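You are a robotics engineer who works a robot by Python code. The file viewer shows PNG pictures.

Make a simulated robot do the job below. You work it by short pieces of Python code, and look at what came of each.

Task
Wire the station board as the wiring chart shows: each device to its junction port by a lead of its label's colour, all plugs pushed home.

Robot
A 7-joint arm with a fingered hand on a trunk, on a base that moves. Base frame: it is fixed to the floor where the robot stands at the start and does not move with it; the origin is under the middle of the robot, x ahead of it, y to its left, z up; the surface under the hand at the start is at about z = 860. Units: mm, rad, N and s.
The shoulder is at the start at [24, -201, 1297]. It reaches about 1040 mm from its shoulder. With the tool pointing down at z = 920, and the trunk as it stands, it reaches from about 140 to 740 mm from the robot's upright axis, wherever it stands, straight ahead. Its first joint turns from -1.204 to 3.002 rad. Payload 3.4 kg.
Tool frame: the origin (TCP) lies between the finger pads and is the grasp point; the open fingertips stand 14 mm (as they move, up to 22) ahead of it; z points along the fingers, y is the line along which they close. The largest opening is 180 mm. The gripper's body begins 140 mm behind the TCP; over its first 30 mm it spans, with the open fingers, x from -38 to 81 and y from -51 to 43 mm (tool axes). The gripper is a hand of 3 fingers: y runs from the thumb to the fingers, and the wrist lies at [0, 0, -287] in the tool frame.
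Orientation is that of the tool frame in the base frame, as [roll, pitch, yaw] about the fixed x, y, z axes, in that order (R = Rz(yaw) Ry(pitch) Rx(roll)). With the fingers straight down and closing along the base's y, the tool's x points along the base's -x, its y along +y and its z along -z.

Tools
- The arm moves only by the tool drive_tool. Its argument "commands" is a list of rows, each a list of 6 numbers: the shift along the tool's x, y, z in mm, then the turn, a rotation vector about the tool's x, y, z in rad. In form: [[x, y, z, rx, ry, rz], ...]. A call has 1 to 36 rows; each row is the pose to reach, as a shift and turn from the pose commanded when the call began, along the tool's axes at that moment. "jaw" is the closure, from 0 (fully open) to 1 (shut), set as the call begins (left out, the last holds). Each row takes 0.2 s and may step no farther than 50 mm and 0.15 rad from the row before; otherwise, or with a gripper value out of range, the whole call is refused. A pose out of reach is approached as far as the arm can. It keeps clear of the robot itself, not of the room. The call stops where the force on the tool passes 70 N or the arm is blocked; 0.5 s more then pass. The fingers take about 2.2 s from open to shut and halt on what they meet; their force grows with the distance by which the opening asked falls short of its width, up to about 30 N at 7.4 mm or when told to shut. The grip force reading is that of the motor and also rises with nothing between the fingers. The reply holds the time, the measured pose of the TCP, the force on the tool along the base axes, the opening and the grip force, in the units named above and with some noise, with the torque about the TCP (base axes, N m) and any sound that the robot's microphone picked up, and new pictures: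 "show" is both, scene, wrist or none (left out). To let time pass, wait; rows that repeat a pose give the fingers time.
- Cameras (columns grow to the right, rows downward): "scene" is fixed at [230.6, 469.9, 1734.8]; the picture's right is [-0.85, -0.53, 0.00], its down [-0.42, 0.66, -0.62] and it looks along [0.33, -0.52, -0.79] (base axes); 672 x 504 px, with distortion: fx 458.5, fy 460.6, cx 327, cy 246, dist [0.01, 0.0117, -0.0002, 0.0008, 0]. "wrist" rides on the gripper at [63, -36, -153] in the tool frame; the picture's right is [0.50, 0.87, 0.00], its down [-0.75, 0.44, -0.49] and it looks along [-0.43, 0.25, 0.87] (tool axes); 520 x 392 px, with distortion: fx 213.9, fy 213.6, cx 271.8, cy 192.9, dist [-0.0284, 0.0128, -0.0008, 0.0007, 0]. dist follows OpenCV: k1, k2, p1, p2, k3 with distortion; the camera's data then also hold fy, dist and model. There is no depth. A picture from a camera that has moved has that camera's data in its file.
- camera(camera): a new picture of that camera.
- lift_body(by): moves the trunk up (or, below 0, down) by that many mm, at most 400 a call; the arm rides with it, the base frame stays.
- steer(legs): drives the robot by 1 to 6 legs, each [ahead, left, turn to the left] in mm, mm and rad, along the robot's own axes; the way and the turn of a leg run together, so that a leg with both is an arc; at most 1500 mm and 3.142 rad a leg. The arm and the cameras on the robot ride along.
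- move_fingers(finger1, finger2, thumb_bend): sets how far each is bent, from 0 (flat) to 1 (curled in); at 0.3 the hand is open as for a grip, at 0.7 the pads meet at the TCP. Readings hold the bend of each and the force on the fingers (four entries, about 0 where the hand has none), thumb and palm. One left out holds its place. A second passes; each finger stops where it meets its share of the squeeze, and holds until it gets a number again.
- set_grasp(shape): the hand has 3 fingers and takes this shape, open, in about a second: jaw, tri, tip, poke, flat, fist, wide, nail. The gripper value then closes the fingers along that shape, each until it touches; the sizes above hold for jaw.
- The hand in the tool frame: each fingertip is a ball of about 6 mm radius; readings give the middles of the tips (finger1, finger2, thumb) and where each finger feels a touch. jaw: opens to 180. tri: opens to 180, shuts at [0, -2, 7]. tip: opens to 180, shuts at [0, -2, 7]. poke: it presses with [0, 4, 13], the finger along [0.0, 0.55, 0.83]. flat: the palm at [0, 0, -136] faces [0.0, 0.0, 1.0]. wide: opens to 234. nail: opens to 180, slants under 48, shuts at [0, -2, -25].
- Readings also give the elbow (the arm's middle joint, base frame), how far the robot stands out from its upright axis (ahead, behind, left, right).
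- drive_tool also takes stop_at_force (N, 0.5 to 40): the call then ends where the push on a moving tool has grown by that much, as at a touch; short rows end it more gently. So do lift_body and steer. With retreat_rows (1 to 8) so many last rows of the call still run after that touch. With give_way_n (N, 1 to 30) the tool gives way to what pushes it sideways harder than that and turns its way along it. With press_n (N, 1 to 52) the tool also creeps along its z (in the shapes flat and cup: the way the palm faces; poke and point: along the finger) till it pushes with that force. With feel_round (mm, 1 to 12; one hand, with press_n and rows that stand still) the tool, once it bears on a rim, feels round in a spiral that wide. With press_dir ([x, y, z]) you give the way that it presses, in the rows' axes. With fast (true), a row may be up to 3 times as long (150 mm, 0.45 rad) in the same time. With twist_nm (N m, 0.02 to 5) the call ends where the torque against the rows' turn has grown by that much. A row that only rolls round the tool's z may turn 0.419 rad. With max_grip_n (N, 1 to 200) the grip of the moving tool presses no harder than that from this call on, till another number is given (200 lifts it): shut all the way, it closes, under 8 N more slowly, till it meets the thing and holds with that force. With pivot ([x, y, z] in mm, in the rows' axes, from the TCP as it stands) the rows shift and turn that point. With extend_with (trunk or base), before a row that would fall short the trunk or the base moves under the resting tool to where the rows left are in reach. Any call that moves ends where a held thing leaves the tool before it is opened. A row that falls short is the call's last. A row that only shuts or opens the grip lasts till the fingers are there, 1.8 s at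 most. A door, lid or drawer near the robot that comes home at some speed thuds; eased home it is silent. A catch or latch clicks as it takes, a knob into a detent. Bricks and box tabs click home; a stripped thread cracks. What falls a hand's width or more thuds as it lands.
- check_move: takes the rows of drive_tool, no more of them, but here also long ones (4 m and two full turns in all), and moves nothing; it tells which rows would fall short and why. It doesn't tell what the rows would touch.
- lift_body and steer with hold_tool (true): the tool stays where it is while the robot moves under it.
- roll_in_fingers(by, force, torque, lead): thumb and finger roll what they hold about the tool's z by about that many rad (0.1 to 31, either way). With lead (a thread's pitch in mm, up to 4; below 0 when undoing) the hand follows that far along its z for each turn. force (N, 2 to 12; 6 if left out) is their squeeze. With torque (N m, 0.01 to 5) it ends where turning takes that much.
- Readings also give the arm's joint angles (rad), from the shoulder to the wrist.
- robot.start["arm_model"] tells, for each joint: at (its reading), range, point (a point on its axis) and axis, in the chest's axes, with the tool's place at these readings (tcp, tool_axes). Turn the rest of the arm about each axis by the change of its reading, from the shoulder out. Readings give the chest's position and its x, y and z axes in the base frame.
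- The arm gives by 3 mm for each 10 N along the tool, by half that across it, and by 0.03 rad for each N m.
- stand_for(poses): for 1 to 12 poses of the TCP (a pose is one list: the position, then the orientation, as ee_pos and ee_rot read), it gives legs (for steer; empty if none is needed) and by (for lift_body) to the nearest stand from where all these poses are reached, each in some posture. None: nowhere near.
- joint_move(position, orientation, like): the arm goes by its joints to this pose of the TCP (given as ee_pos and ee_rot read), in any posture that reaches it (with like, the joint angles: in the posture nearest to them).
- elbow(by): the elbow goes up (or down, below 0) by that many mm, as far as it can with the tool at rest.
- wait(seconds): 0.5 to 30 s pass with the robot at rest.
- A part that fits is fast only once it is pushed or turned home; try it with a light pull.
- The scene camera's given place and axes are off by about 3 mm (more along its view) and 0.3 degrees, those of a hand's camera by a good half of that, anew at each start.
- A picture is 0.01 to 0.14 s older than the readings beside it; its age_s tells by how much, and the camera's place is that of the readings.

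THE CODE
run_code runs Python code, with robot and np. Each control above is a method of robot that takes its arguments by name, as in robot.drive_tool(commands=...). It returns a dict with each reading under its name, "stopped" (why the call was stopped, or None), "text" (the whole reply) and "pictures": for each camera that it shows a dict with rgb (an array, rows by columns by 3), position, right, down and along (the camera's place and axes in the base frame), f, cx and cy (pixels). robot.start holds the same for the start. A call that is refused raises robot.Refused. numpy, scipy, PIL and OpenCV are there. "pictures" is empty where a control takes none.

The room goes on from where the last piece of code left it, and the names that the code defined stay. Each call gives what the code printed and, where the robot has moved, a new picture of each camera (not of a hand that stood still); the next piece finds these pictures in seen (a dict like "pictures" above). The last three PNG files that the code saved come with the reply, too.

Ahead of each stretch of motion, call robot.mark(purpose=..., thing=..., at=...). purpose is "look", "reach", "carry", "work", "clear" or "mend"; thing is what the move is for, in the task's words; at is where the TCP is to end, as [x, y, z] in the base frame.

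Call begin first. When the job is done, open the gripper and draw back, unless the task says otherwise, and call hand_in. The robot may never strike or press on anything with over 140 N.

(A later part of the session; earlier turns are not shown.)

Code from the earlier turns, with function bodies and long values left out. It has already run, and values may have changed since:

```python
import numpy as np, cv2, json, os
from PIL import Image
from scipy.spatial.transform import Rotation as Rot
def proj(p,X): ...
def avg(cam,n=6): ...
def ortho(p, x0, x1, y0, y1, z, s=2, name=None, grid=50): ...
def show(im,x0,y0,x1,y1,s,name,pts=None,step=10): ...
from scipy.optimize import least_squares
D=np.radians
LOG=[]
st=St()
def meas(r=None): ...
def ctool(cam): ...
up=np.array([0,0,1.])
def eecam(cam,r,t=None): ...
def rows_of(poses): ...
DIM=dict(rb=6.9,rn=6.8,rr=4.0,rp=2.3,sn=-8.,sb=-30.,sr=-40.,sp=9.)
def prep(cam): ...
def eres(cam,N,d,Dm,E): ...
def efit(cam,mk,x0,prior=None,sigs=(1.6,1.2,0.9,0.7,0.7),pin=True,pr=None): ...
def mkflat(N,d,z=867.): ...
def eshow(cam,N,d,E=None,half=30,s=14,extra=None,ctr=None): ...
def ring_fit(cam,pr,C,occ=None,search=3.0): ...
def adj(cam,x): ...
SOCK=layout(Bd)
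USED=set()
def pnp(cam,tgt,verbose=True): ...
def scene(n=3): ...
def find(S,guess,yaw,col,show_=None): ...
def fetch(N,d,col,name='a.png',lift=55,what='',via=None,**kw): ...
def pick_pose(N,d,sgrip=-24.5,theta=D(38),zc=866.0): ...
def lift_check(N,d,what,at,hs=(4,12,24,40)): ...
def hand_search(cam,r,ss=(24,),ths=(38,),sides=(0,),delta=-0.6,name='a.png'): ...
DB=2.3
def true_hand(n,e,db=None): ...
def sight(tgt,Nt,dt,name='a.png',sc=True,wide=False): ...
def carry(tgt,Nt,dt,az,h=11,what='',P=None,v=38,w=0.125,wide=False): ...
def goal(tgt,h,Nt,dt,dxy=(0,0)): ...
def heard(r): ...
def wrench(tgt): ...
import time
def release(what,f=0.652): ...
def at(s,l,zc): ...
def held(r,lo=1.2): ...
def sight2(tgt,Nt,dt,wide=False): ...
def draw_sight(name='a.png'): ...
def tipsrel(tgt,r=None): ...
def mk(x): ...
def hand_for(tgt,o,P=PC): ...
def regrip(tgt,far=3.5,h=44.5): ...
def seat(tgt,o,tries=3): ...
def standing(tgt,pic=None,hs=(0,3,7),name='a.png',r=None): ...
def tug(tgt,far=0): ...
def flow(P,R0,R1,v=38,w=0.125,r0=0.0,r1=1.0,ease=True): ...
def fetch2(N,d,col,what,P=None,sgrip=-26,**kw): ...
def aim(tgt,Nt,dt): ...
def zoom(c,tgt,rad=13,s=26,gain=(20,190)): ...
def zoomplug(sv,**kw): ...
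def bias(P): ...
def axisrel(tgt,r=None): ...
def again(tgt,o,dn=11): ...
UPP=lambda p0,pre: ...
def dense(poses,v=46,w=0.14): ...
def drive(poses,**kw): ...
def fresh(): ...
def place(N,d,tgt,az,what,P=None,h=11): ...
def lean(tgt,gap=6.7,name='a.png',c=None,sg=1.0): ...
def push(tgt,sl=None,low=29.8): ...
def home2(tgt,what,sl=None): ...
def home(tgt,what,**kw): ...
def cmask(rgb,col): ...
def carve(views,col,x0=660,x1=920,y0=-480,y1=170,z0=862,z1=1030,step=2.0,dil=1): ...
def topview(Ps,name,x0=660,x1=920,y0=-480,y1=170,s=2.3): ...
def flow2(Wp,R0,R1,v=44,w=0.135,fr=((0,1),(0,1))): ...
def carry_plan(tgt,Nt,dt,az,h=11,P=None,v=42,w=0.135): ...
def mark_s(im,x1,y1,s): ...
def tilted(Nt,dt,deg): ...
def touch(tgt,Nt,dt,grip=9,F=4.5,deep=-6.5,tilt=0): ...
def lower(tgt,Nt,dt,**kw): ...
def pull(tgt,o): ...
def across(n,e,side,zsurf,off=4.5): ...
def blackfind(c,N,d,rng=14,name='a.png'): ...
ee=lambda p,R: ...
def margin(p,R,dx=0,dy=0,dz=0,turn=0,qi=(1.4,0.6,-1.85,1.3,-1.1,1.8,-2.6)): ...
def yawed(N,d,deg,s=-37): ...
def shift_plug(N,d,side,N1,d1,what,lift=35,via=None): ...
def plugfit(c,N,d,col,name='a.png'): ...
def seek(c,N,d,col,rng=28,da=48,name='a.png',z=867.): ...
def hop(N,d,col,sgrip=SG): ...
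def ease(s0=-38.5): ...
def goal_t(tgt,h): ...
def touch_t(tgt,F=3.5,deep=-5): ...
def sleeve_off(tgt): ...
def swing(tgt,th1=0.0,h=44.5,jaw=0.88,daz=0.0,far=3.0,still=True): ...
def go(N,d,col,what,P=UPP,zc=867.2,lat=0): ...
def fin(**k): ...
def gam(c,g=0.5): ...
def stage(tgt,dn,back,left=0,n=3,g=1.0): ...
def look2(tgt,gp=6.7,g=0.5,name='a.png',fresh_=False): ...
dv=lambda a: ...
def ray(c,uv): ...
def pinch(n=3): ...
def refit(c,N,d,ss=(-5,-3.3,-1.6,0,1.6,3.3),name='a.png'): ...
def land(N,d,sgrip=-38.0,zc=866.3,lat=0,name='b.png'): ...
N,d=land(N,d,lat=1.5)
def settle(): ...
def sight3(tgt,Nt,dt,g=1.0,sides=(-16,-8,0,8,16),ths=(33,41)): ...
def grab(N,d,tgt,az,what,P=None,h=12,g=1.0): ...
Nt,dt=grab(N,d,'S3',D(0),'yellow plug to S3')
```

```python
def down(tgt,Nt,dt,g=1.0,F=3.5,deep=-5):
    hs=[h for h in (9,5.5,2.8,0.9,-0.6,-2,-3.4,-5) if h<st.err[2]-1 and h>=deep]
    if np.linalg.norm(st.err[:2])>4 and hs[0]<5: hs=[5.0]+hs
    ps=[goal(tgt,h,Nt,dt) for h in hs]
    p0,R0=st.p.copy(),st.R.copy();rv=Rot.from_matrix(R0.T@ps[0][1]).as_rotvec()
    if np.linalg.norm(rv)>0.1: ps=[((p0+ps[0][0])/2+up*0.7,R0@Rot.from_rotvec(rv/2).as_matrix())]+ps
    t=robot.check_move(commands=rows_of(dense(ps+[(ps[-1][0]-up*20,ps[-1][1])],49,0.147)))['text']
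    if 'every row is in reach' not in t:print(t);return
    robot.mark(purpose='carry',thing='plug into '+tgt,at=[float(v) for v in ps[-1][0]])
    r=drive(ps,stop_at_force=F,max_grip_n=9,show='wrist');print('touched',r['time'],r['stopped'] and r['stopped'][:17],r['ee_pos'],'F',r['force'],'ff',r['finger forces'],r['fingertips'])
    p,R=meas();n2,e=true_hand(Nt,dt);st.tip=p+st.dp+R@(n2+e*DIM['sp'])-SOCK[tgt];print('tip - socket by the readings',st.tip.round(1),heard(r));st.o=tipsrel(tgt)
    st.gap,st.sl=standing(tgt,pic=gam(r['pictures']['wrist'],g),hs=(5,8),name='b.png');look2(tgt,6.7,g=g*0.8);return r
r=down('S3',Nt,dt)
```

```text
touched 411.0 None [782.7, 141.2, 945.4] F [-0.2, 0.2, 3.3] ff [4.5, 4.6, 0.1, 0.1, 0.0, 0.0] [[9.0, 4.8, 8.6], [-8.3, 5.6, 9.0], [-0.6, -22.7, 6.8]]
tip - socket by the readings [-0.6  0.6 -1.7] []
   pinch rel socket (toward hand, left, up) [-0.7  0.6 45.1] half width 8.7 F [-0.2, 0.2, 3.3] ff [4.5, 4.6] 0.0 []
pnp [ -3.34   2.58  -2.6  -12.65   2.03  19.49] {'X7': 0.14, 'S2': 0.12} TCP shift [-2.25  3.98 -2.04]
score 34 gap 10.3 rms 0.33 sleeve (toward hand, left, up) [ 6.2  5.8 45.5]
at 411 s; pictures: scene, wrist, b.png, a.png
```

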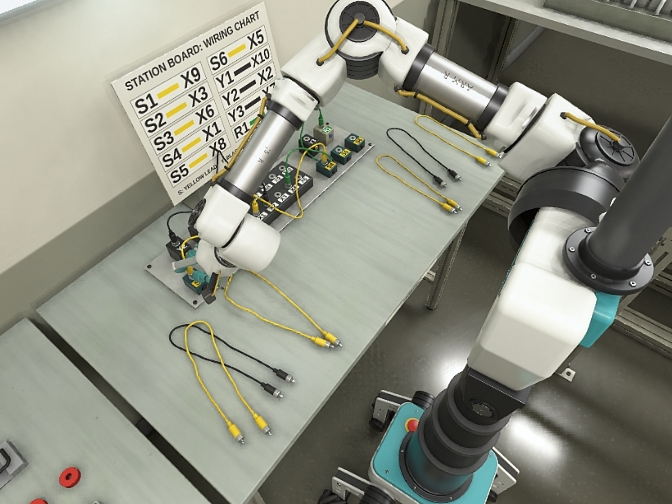

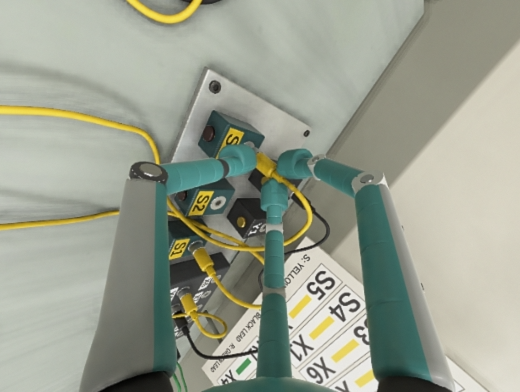

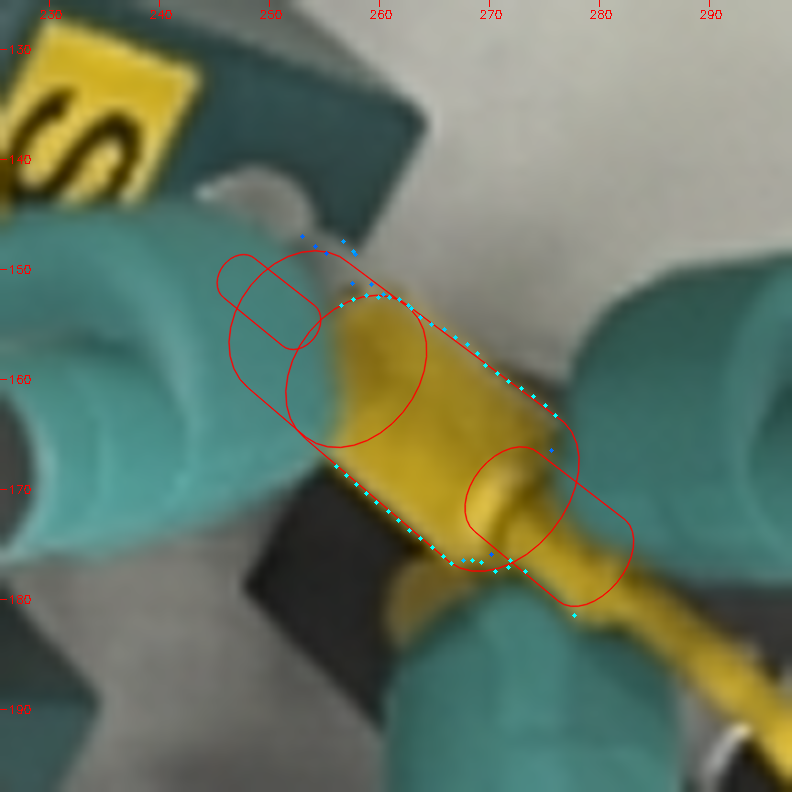

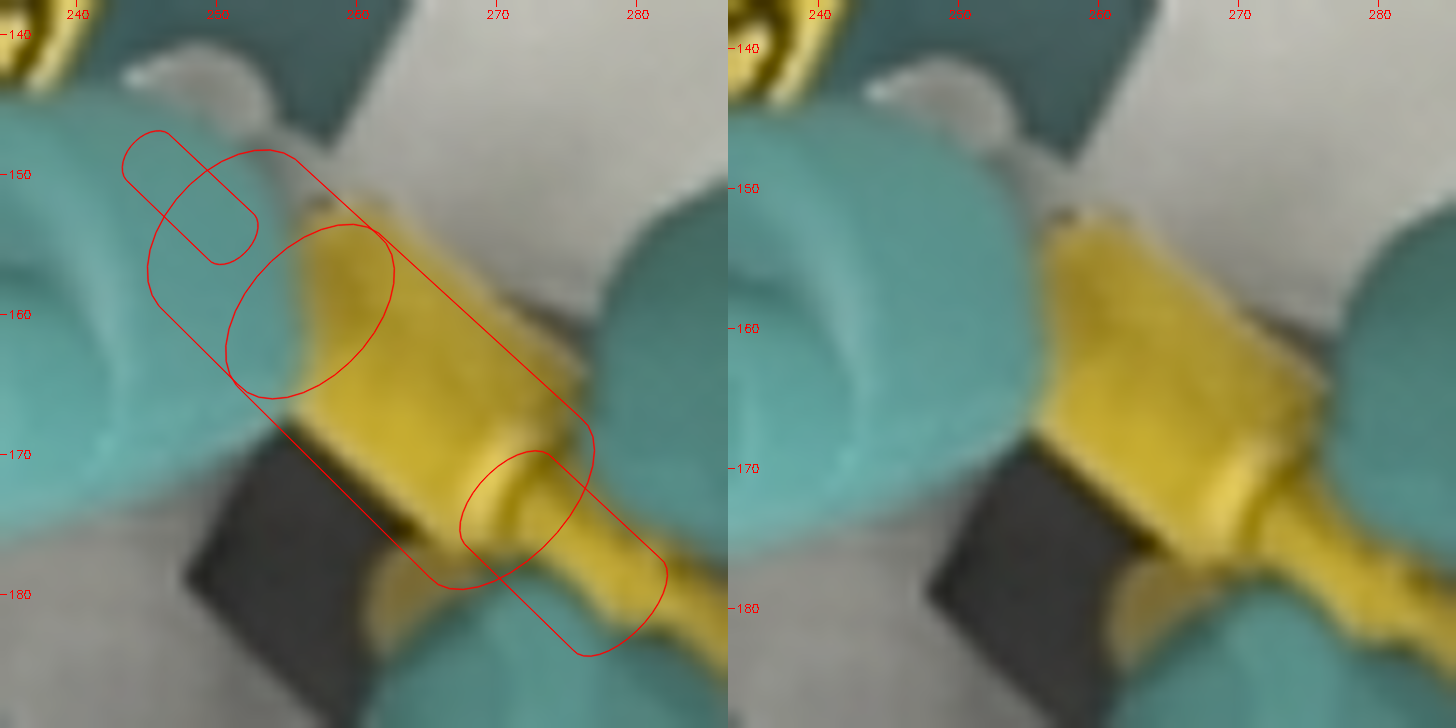

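```python
def pnp(cam,tgt,verbose=True,x0=None):
    """camera correction from the socket rings; with x0 (an earlier correction) only small changes are taken"""
    base=cam;cam=adj(cam,x0) if x0 is not None else cam
    pr=prep(cam);o={};H,W_=cam['rgb'].shape[:2];EE={}
    for k in SOCK:
        if k in USED:continue
        v=SOCK[k]-cam['position']
        if v@cam['along']<40 or np.linalg.norm(v)>420:continue
        u=proj(cam,SOCK[k])
        if not(10<u[0]<W_-10 and 10<u[1]<H-10):continue
        C,E,rms=ring_fit(cam,pr,SOCK[k],search=3.75)
        if C is not None and len(E)>=(28 if k==tgt else 46) and rms<0.42 and np.linalg.norm(proj(cam,C)-u)<(3.6 if x0 is None else 1.8):o[k]=proj(cam,C);EE[k]=(C,E)
    ks=list(o);x0=np.zeros(6) if x0 is None else np.array(x0);sg=np.array([1.3,1.3,1.3,4,4,4])*(0.5 if x0.any() else 1)
    if not ks: print('no rings');st.x=x0;return cam,o,EE
    wt=np.array([0.08 if k==tgt and len(EE[k][1])>45 else 0.15 for k in ks])[:,None]
    s=least_squares(lambda x:np.r_[((proj(adj(base,x),[SOCK[k] for k in ks])-np.array([o[k] for k in ks]))/wt).ravel(),(x-x0)/sg],x0,loss='soft_l1',f_scale=1.5)
    c=adj(base,s.x);st.x=s.x
    if verbose:print('pnp',s.x,{k:round(float(np.linalg.norm(proj(c,SOCK[k])-o[k])),2) for k in ks},'TCP shift',ctool(c)[0]-ctool(base)[0])
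    return c,o,EE
st.x0=np.array([-0.38,0.75,-1.28,0.75,1.61,2.82])
def standing(tgt,pic=None,hs=(0,3,7),name='a.png',r=None,g=1.0,gp=None,sg=1.5):
    r=r or st.r;cam=eecam(pic if pic is not None else r['pictures']['wrist'],r);c,o,EE=pnp(cam,tgt,x0=st.x0);st.cam=c;c=gam(c,g)
    M=SOCK[tgt];pr=prep(c);best=[]
    def mk(x):
        e=np.array([x[3]/30,x[4]/30,-1.]);e/=np.linalg.norm(e);return M+[x[0],x[1],0]-e*x[2],e
    for h in hs:
      for tx,ty in ((0,0),(2.5,0),(-2.5,0),(0,2.5),(0,-2.5)):
        (n,e),x,E,rms=efit(c,mk,[0,0,h,tx,ty],prior=lambda x:np.r_[x[:2]/0.3,(x[2]-4)/10 if gp is None else (x[2]-gp)/sg,x[3:]/8],pin=False,pr=pr,sigs=(1.6,1.1,0.8))
        res=np.abs(eres(c,n,e,DIM,E))/np.sqrt(E[3]);best.append(((E[3]*np.exp(-(res/0.45)**2)).sum(),n,e,E,rms,x))
    best.sort(key=lambda b:-b[0]);sc,n,e,E,rms,x=best[0];st.sc=sc
    hd=np.array([-np.cos(st.az),np.sin(st.az),0]);B=np.array([hd,np.cross(up,-hd),up]).T
    print('score %.0f gap %.1f rms %.2f'%(sc,x[2],rms),'sleeve (toward hand, left, up)',((n-e*36-M)@B).round(1))
    if name:
        a=eshow(c,n,e,E,half=26,s=14);b=eshow(c,M+up*(x[2] if gp is None else gp),-up,None,half=26,s=14);cv2.drawMarker(b,(5,5),(0,0,0));Image.fromarray(np.hstack([a,b])).save(name)
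    return x[2],(n-e*36-M)@B
def look2(*a,**k):pass
W=avg('wrist',3);st.gap,st.sl=standing('S3',pic=W,hs=(6.7,),gp=6.7)
st.sv=(st.cam,)+st.sv[1:];print(proj(st.cam,SOCK['S3']))
im=show(st.cam['rgb'].astype(np.uint8),228,130,278,180,16,'c.png',pts=[proj(st.cam,SOCK['S3']+9*np.array([np.cos(a),np.sin(a),0])) for a in np.arange(24)*np.pi/12])
```

```text
pnp [-0.33  1.4  -1.8   2.17  2.49  5.37] {'X7': 0.01, 'S2': 0.05, 'Y1': 0.09} TCP shift [-0.2   2.29 -2.27]
score 33 gap 8.1 rms 0.31 sleeve (toward hand, left, up) [ 3.   3.4 43.9]
[246.16 149.56]
at 411 s; pictures: a.png, c.png
```

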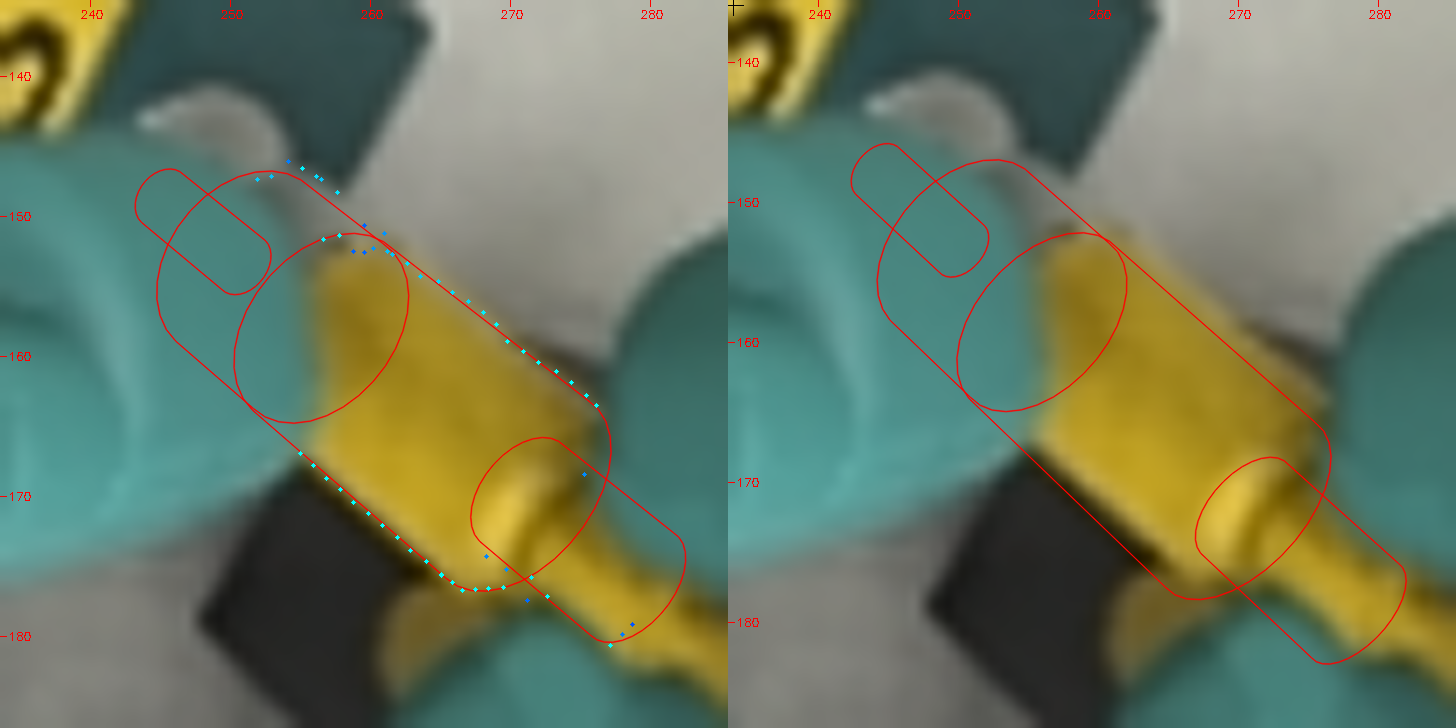

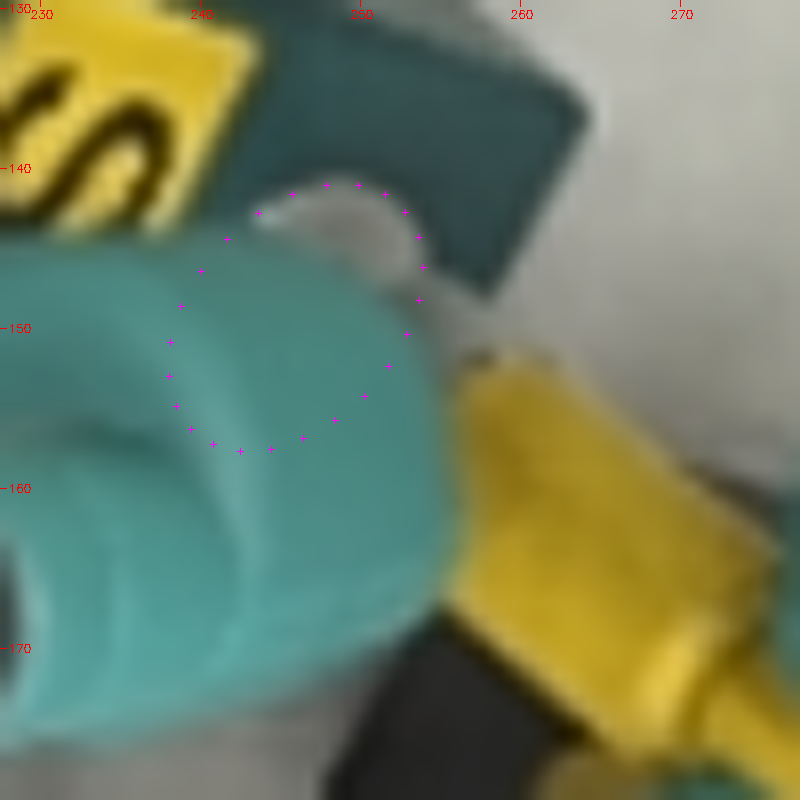

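```python
c=st.cam;M=SOCK['S3']
for v in np.eye(3): print(v,proj(c,M+up*10+v)-proj(c,M+up*10))
cam=eecam(W,st.r);n,e,E=hand_search(cam,st.r,ss=(36,),ths=(38,43,47),sides=(-6,-3,0),name='a.png')
p,R=ctool(c);n2,_=true_hand(n,e);print('tip - socket',(p+R@(n2+e*DIM['sp'])-M).round(1),'dir',(R@e).round(3),'DB',DB)
S=scene(4);Image.fromarray(eshow(S,M+up*6.7,-up,None,half=16,s=28)).save('c.png')
```

```text
[1. 0. 0.] [0.78 0.08]
[0. 1. 0.] [ 0.43 -0.94]
[0. 0. 1.] [0.63 0.58]
score 30 N [ -2.59 -19.64  34.17] theta 43.3 side -4.6 tip [ -3.4  -26.47  41.43] off x -0.1 n -0.7 s -35.6 rms 0.29 n=56
score 30 N [ -2.77 -19.86  33.84] theta 44.0 side -5.1 tip [ -3.66 -26.78  41.01] off x 0.1 n -0.6 s -35.6 rms 0.31 n=54
score 29 N [ -2.67 -19.93  33.57] theta 44.4 side -5.0 tip [ -3.53 -26.91  40.68] off x 0.1 n -0.6 s -35.4 rms 0.30 n=51
tip - socket [ 0.1  0.6 -1.6] dir [ 0.   -0.03 -1.  ] DB 2.3
at 411 s; pictures: a.png, c.png
```

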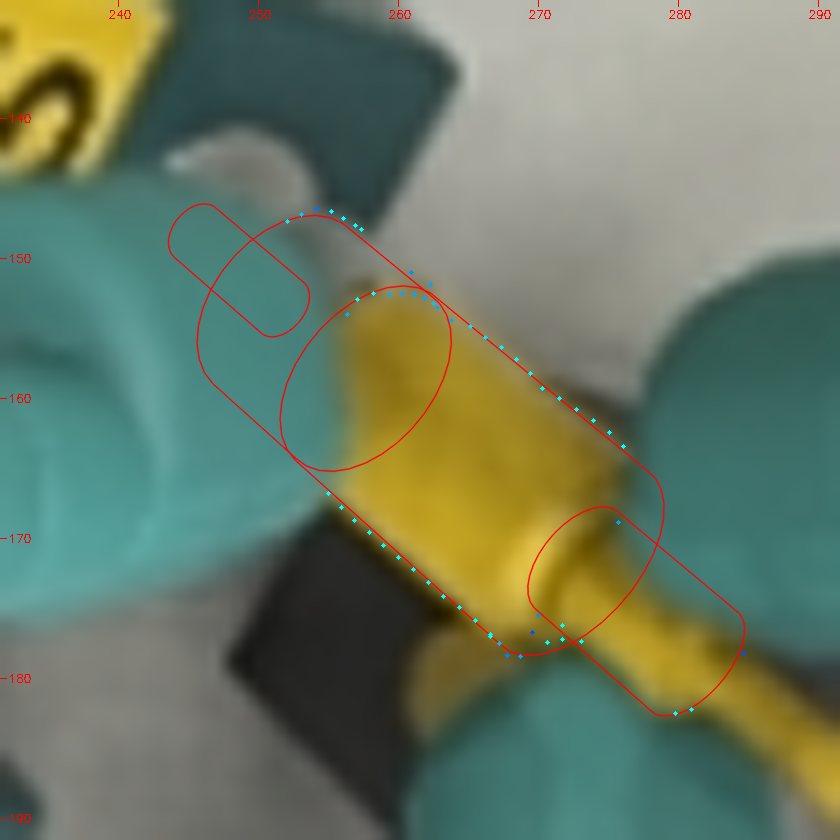

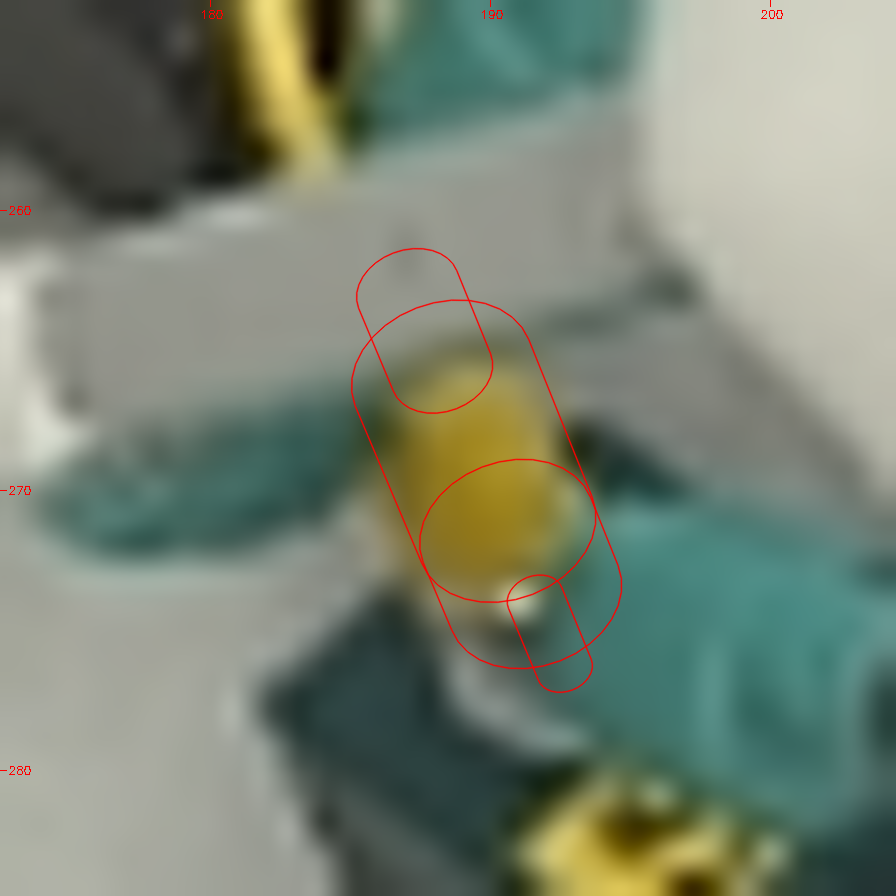

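```python
def stage(tgt,dn,back,left=0,n=3,g=1.0):
    hd=np.array([-np.cos(st.az),np.sin(st.az),0]);lf=np.cross(up,-hd);p0,R0=st.p.copy(),st.R.copy()
    fs={3:(.4,.78,1),4:(.28,.58,.84,1),5:(.2,.45,.68,.87,1)}[n]
    r=drive([(p0-up*dn*f+hd*back*min(1,f*1.1)+lf*left*min(1,f*1.6),R0) for f in fs],show='wrist');print(r['time'],r['stopped'],r['fingertips'][:2]);st.o=tipsrel(tgt);st.snap=any('snap' in h for h in heard(r))
    gp=0 if st.snap else float(np.clip(st.o[2]-34.5,0,7))
    st.gap,st.sl=standing(tgt,hs=(gp,),g=g,gp=gp,sg=2.0);return st.o
robot.mark(purpose='work',thing='press the yellow plug home in S3',at=[float(v) for v in st.p-up*14])
o=stage('S3',8.0,2.8,left=-1.8)
```

```text
411.9 None [[6.2, 7.2, 7.8], [-5.1, 6.7, 8.2]]
   pinch rel socket (toward hand, left, up) [ 1.4 -1.  38.4] half width 5.7 F [-0.4, 0.4, 4.4] ff [3.6, 3.7] 0.0 []
pnp [ 0.4   1.38 -1.04  1.76  0.63  2.85] {'X7': 0.07, 'S2': 0.09} TCP shift [ 0.53  1.9  -1.23]
score 32 gap 4.9 rms 0.30 sleeve (toward hand, left, up) [-0.2 -1.6 40.9]
at 412 s; pictures: scene, wrist, a.png
```

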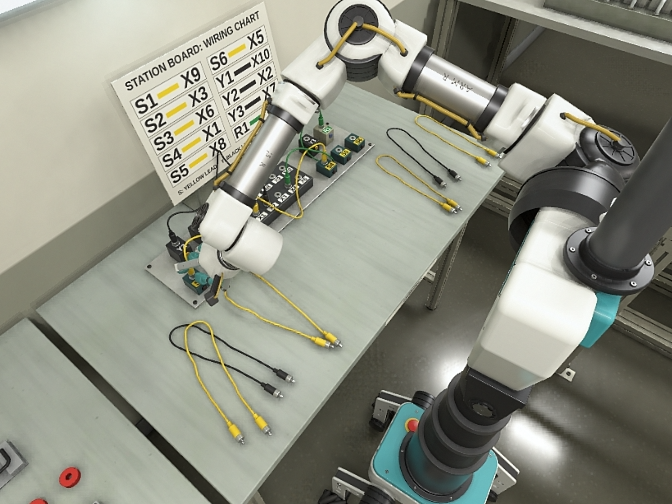

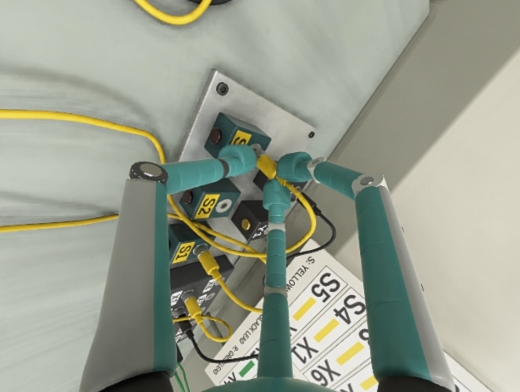

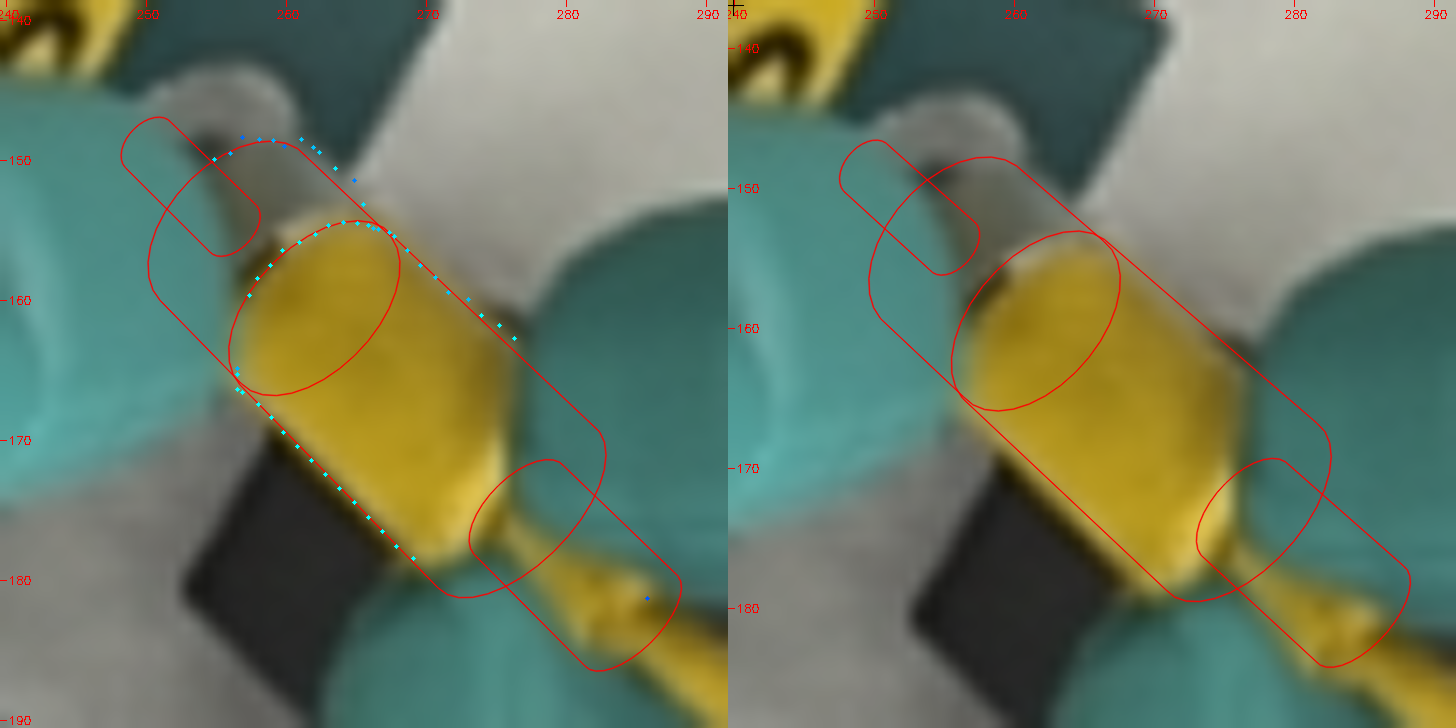

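```python
r=st.r;p,R=meas();print(r['touch'],r['bend'])
hd=np.array([-np.cos(st.az),np.sin(st.az),0]);B=np.array([hd,np.cross(up,-hd),up]).T
for L in LOG[-12:]:
    if L.get('touch') and L['touch'][0] and L['touch'][1]:
        p,R=meas(L);tg='S3' if L['time']>405 else 'X2'
        print(L['time'],L['force'],'tips',[((p+st.dp+R@bias(np.array(t))-SOCK[tg])@B).round(1).tolist() for t in L['fingertips'][:2]],'touch',[((p+st.dp+R@bias(np.array(t))-SOCK[tg])@B).round(1).tolist() for t in L['touch'][:2]])
W=avg('wrist',4);standing('S3',pic=W,hs=(4.5,),gp=4.5,sg=2.0);show(W['rgb'].astype(np.uint8),245,140,305,200,15,'b.png');
```

```text
[[4.8, 5.7, 9.4], [-4.0, 6.9, 8.8], None] [0.69, 0.69, 0.63]
392.7 [0.4, 1.1, 9.3] tips [[0.3, 9.9, 37.3], [4.1, -6.6, 38.5]] touch [[-1.9, 5.6, 35.5], [1.5, -3.8, 36.5]]
393.5 [0.8, 0.4, 9.8] tips [[2.0, 7.3, 31.6], [6.0, -8.1, 31.7]] touch [[-0.1, 5.1, 29.5], [2.9, -4.9, 29.0]]
394.8 [-1.9, 0.2, -0.8] tips [[1.7, 6.5, 38.7], [5.4, -5.8, 40.2]] touch [[-1.4, 3.4, 38.4], [0.9, -2.8, 39.8]]
401.6 [0.6, -1.2, 3.8] tips [[276.3, 240.3, -36.1], [278.2, 213.7, -35.2]] touch [[278.8, 239.7, -42.0], [280.1, 215.2, -41.5]]
403.1 [1.5, -0.2, -0.8] tips [[280.0, 233.7, -32.9], [282.3, 217.3, -33.8]] touch [[281.5, 230.0, -33.6], [281.3, 222.6, -34.8]]
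404.1 [0.4, 0.4, 1.0] tips [[281.1, 236.1, -34.3], [280.7, 219.0, -35.0]] touch [[281.5, 231.1, -34.0], [281.1, 223.7, -34.7]]
408.0 [-0.2, 0.8, -0.2] tips [[-2.0, 8.8, 54.6], [-0.0, -7.7, 53.5]] touch [[-2.1, 3.3, 54.1], [-0.2, -3.9, 52.7]]
411.0 [-0.2, 0.2, 3.3] tips [[-0.7, 9.4, 45.4], [-0.6, -8.1, 44.8]] touch [[-1.8, 4.2, 45.0], [-1.7, -3.3, 46.1]]
411.9 [-0.4, 0.4, 4.4] tips [[1.1, 4.7, 39.0], [1.8, -6.7, 37.9]] touch [[1.1, 3.4, 36.8], [1.2, -5.6, 37.6]]
pnp [ 0.47  1.47 -1.06  1.9   0.63  2.9 ] {'X7': 0.07, 'S2': 0.1} TCP shift [ 0.61  2.01 -1.26]
score 33 gap 5.2 rms 0.26 sleeve (toward hand, left, up) [ 0.1 -1.2 41.2]
at 413 s; pictures: a.png, b.png
```

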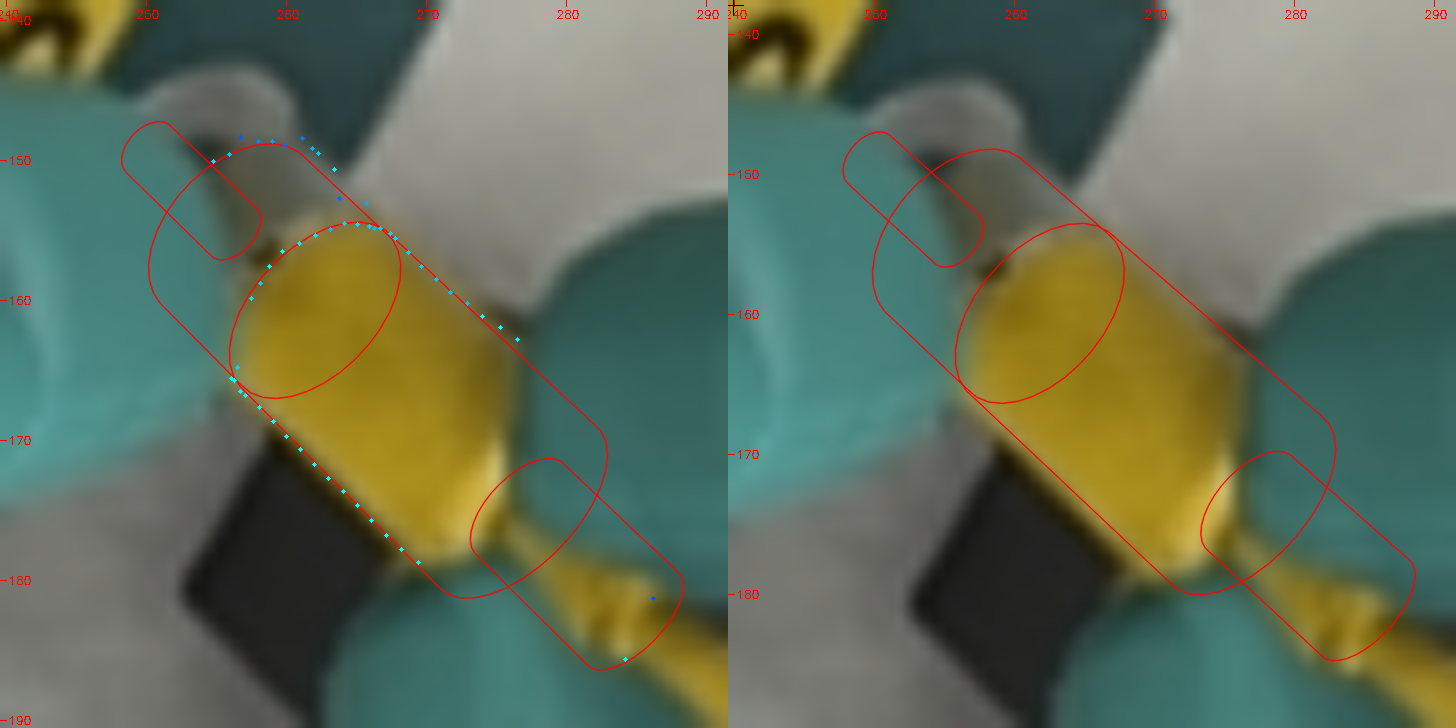

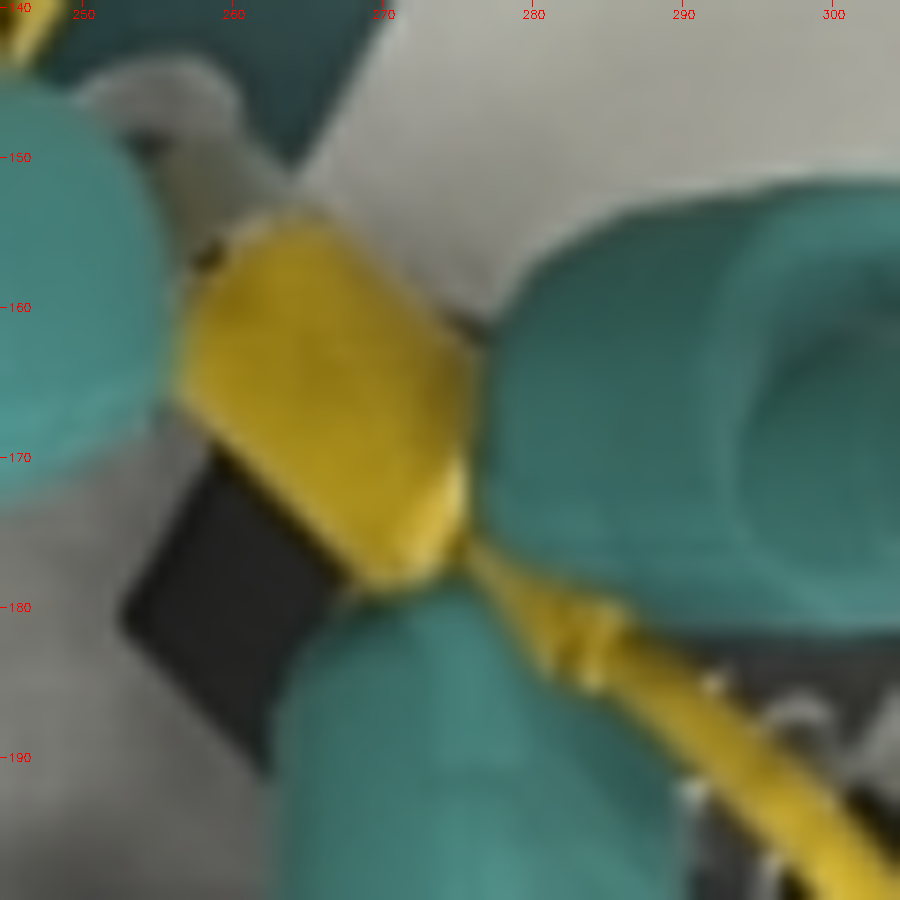

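```python
o=stage('S3',7.0,1.2,left=0.8);print(st.r['touch'])
```

```text
413.8 None [[6.7, 9.0, 7.3], [-5.6, 9.2, 8.0]]
   pinch rel socket (toward hand, left, up) [ 3.2  0.1 35. ] half width 6.2 F [-0.7, -0.6, 11.5] ff [6.4, 5.9] 0.1 []
pnp [ 0.14  0.84 -0.71 -0.91  0.02  4.71] {'X7': 0.06} TCP shift [ 0.44  1.36 -0.66]
score 32 gap 0.6 rms 0.38 sleeve (toward hand, left, up) [-0.2 -1.4 36.5]
[[6.0, 9.5, 9.4], [-4.4, 9.2, 9.2], None]
at 414 s; pictures: scene, wrist, a.png
```

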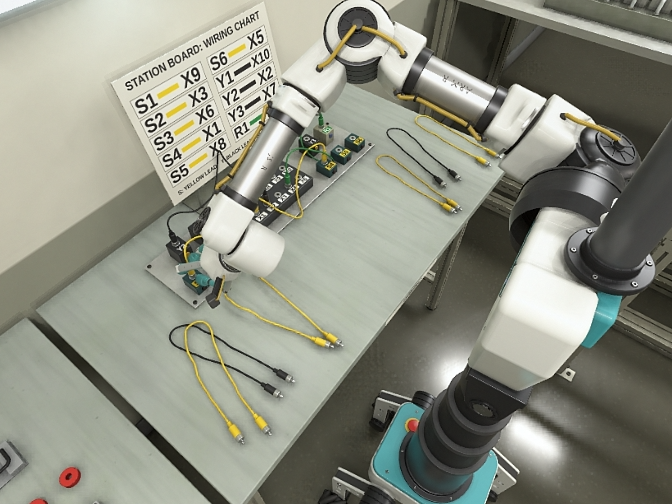

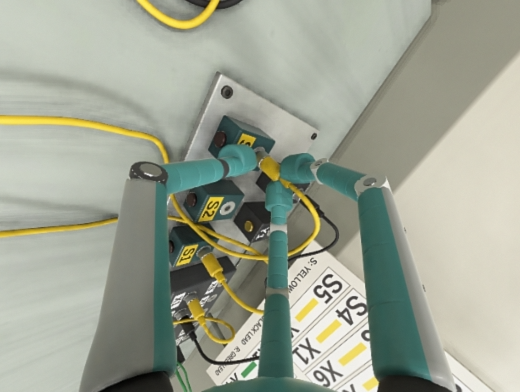

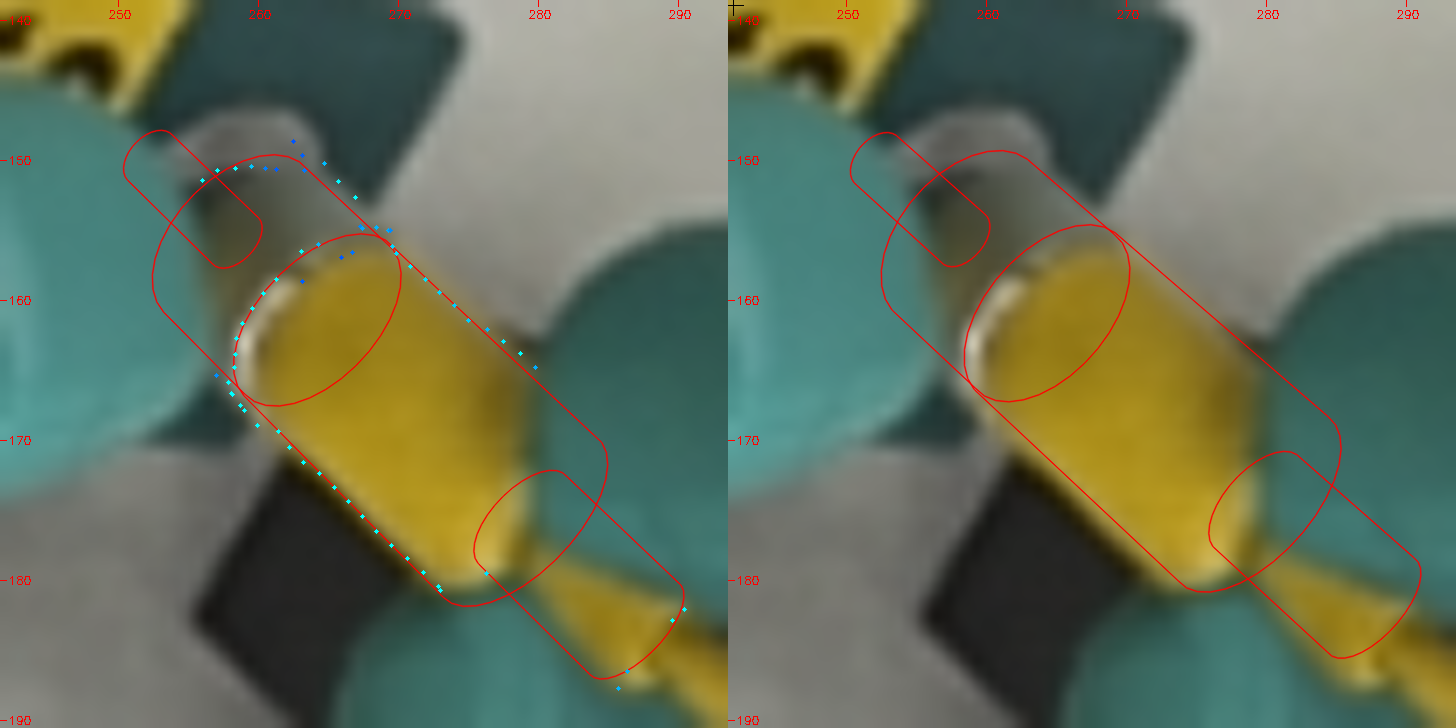

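```python
o=stage('S3',5.0,0.5,left=0.5);print(st.r['touch'])
```

```text
414.7 None [[6.7, 9.0, 7.3], [-5.6, 9.2, 8.0]]
   pinch rel socket (toward hand, left, up) [ 0.9 -0.8 31.6] half width 6.2 F [0.6, -1.4, 12.0] ff [6.2, 7.0] 0.0 ['heard: snap']
pnp [-0.31  1.8  -1.13 -0.1   0.91  2.14] {'X7': 0.1, 'S2': 0.1} TCP shift [-0.25  2.07 -1.24]
score 37 gap -0.4 rms 0.40 sleeve (toward hand, left, up) [-0.1 -0.5 35.6]
[[6.8, 8.6, 8.7], [-5.1, 8.7, 8.7], None]
at 415 s; pictures: scene, wrist, a.png
```

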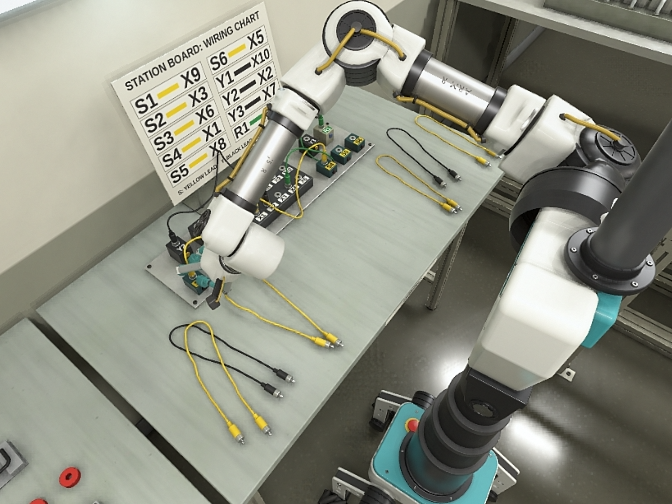

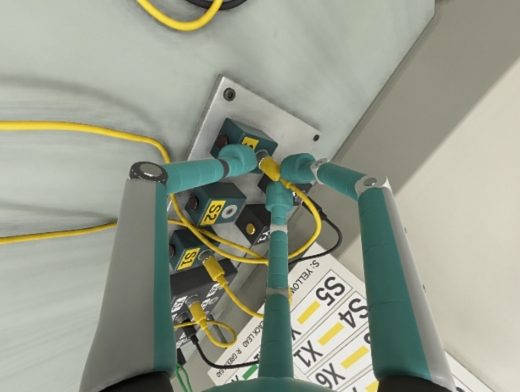

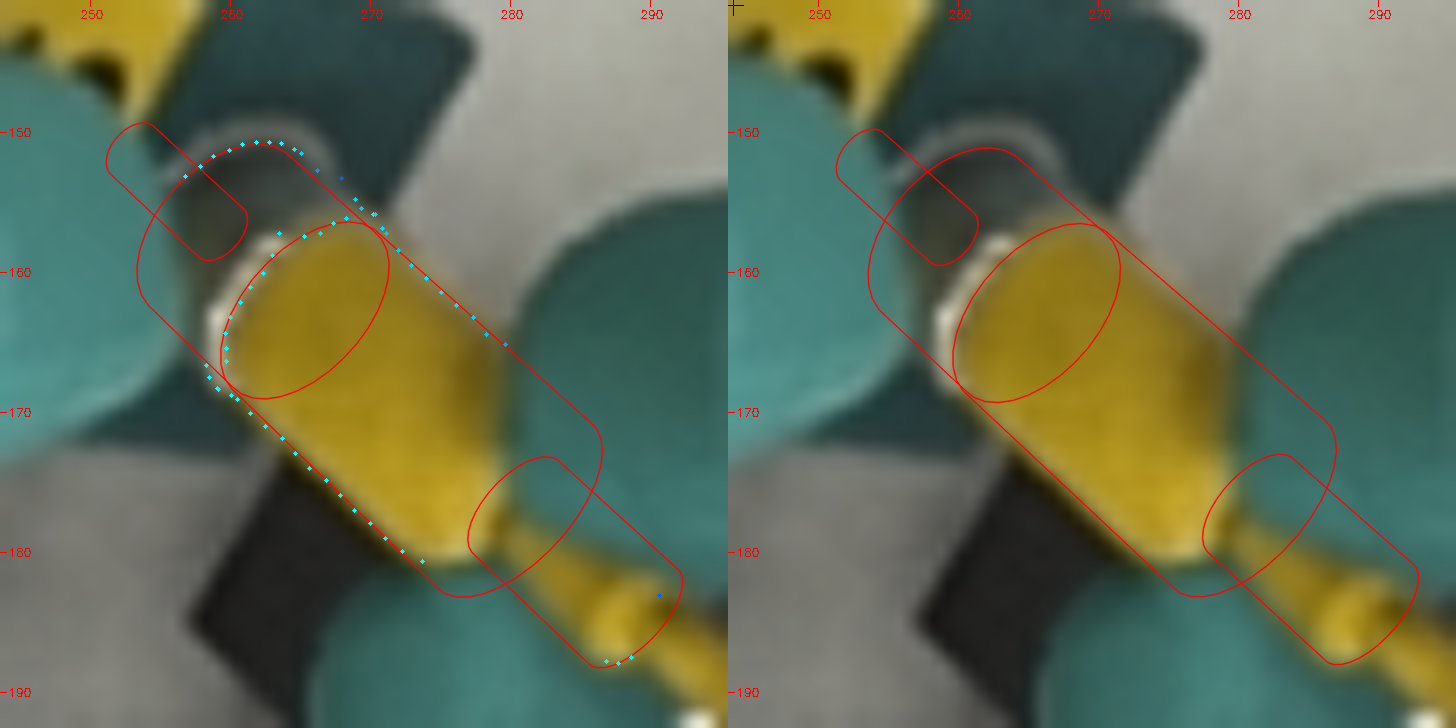

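```python
def tug(tgt,fwd=6.0,g=1.0):
    R0=st.R.copy();p0=st.p.copy();hd=np.array([-np.cos(st.az),np.sin(st.az),0]);F=max(st.r['force'][2],0)
    q=p0+up*(F*0.72+5.5)-hd*fwd
    robot.mark(purpose='work',thing='light pull on the plug in '+tgt,at=[float(v) for v in q])
    r=drive([(p0+(q-p0)*np.array([a,a,b]),R0) for a,b in ((.4,.3),(.85,.62),(1,.86),(1,1))],show='wrist');tipsrel(tgt)
    gp,sl=standing(tgt,hs=(0,3),g=g,gp=0,sg=4);return gp
gp=tug('S3',7.0)
S=scene(3);ortho(S,400,900,-40,420,867,s=2,name='s.png');
```

```text
pinch rel socket (toward hand, left, up) [-0.9  0.4 34.9] half width 5.5 F [-0.8, 0.3, -1.7] ff [1.9, 1.8] 0.1 []
pnp [-0.27  1.34 -1.48  1.79  1.72  2.4 ] {'X7': 0.05, 'S2': 0.06} TCP shift [-0.27  1.81 -1.82]
score 28 gap -0.8 rms 0.37 sleeve (toward hand, left, up) [ 1.2  0.2 35.2]
at 416 s; pictures: scene, wrist, a.png, s.png
```

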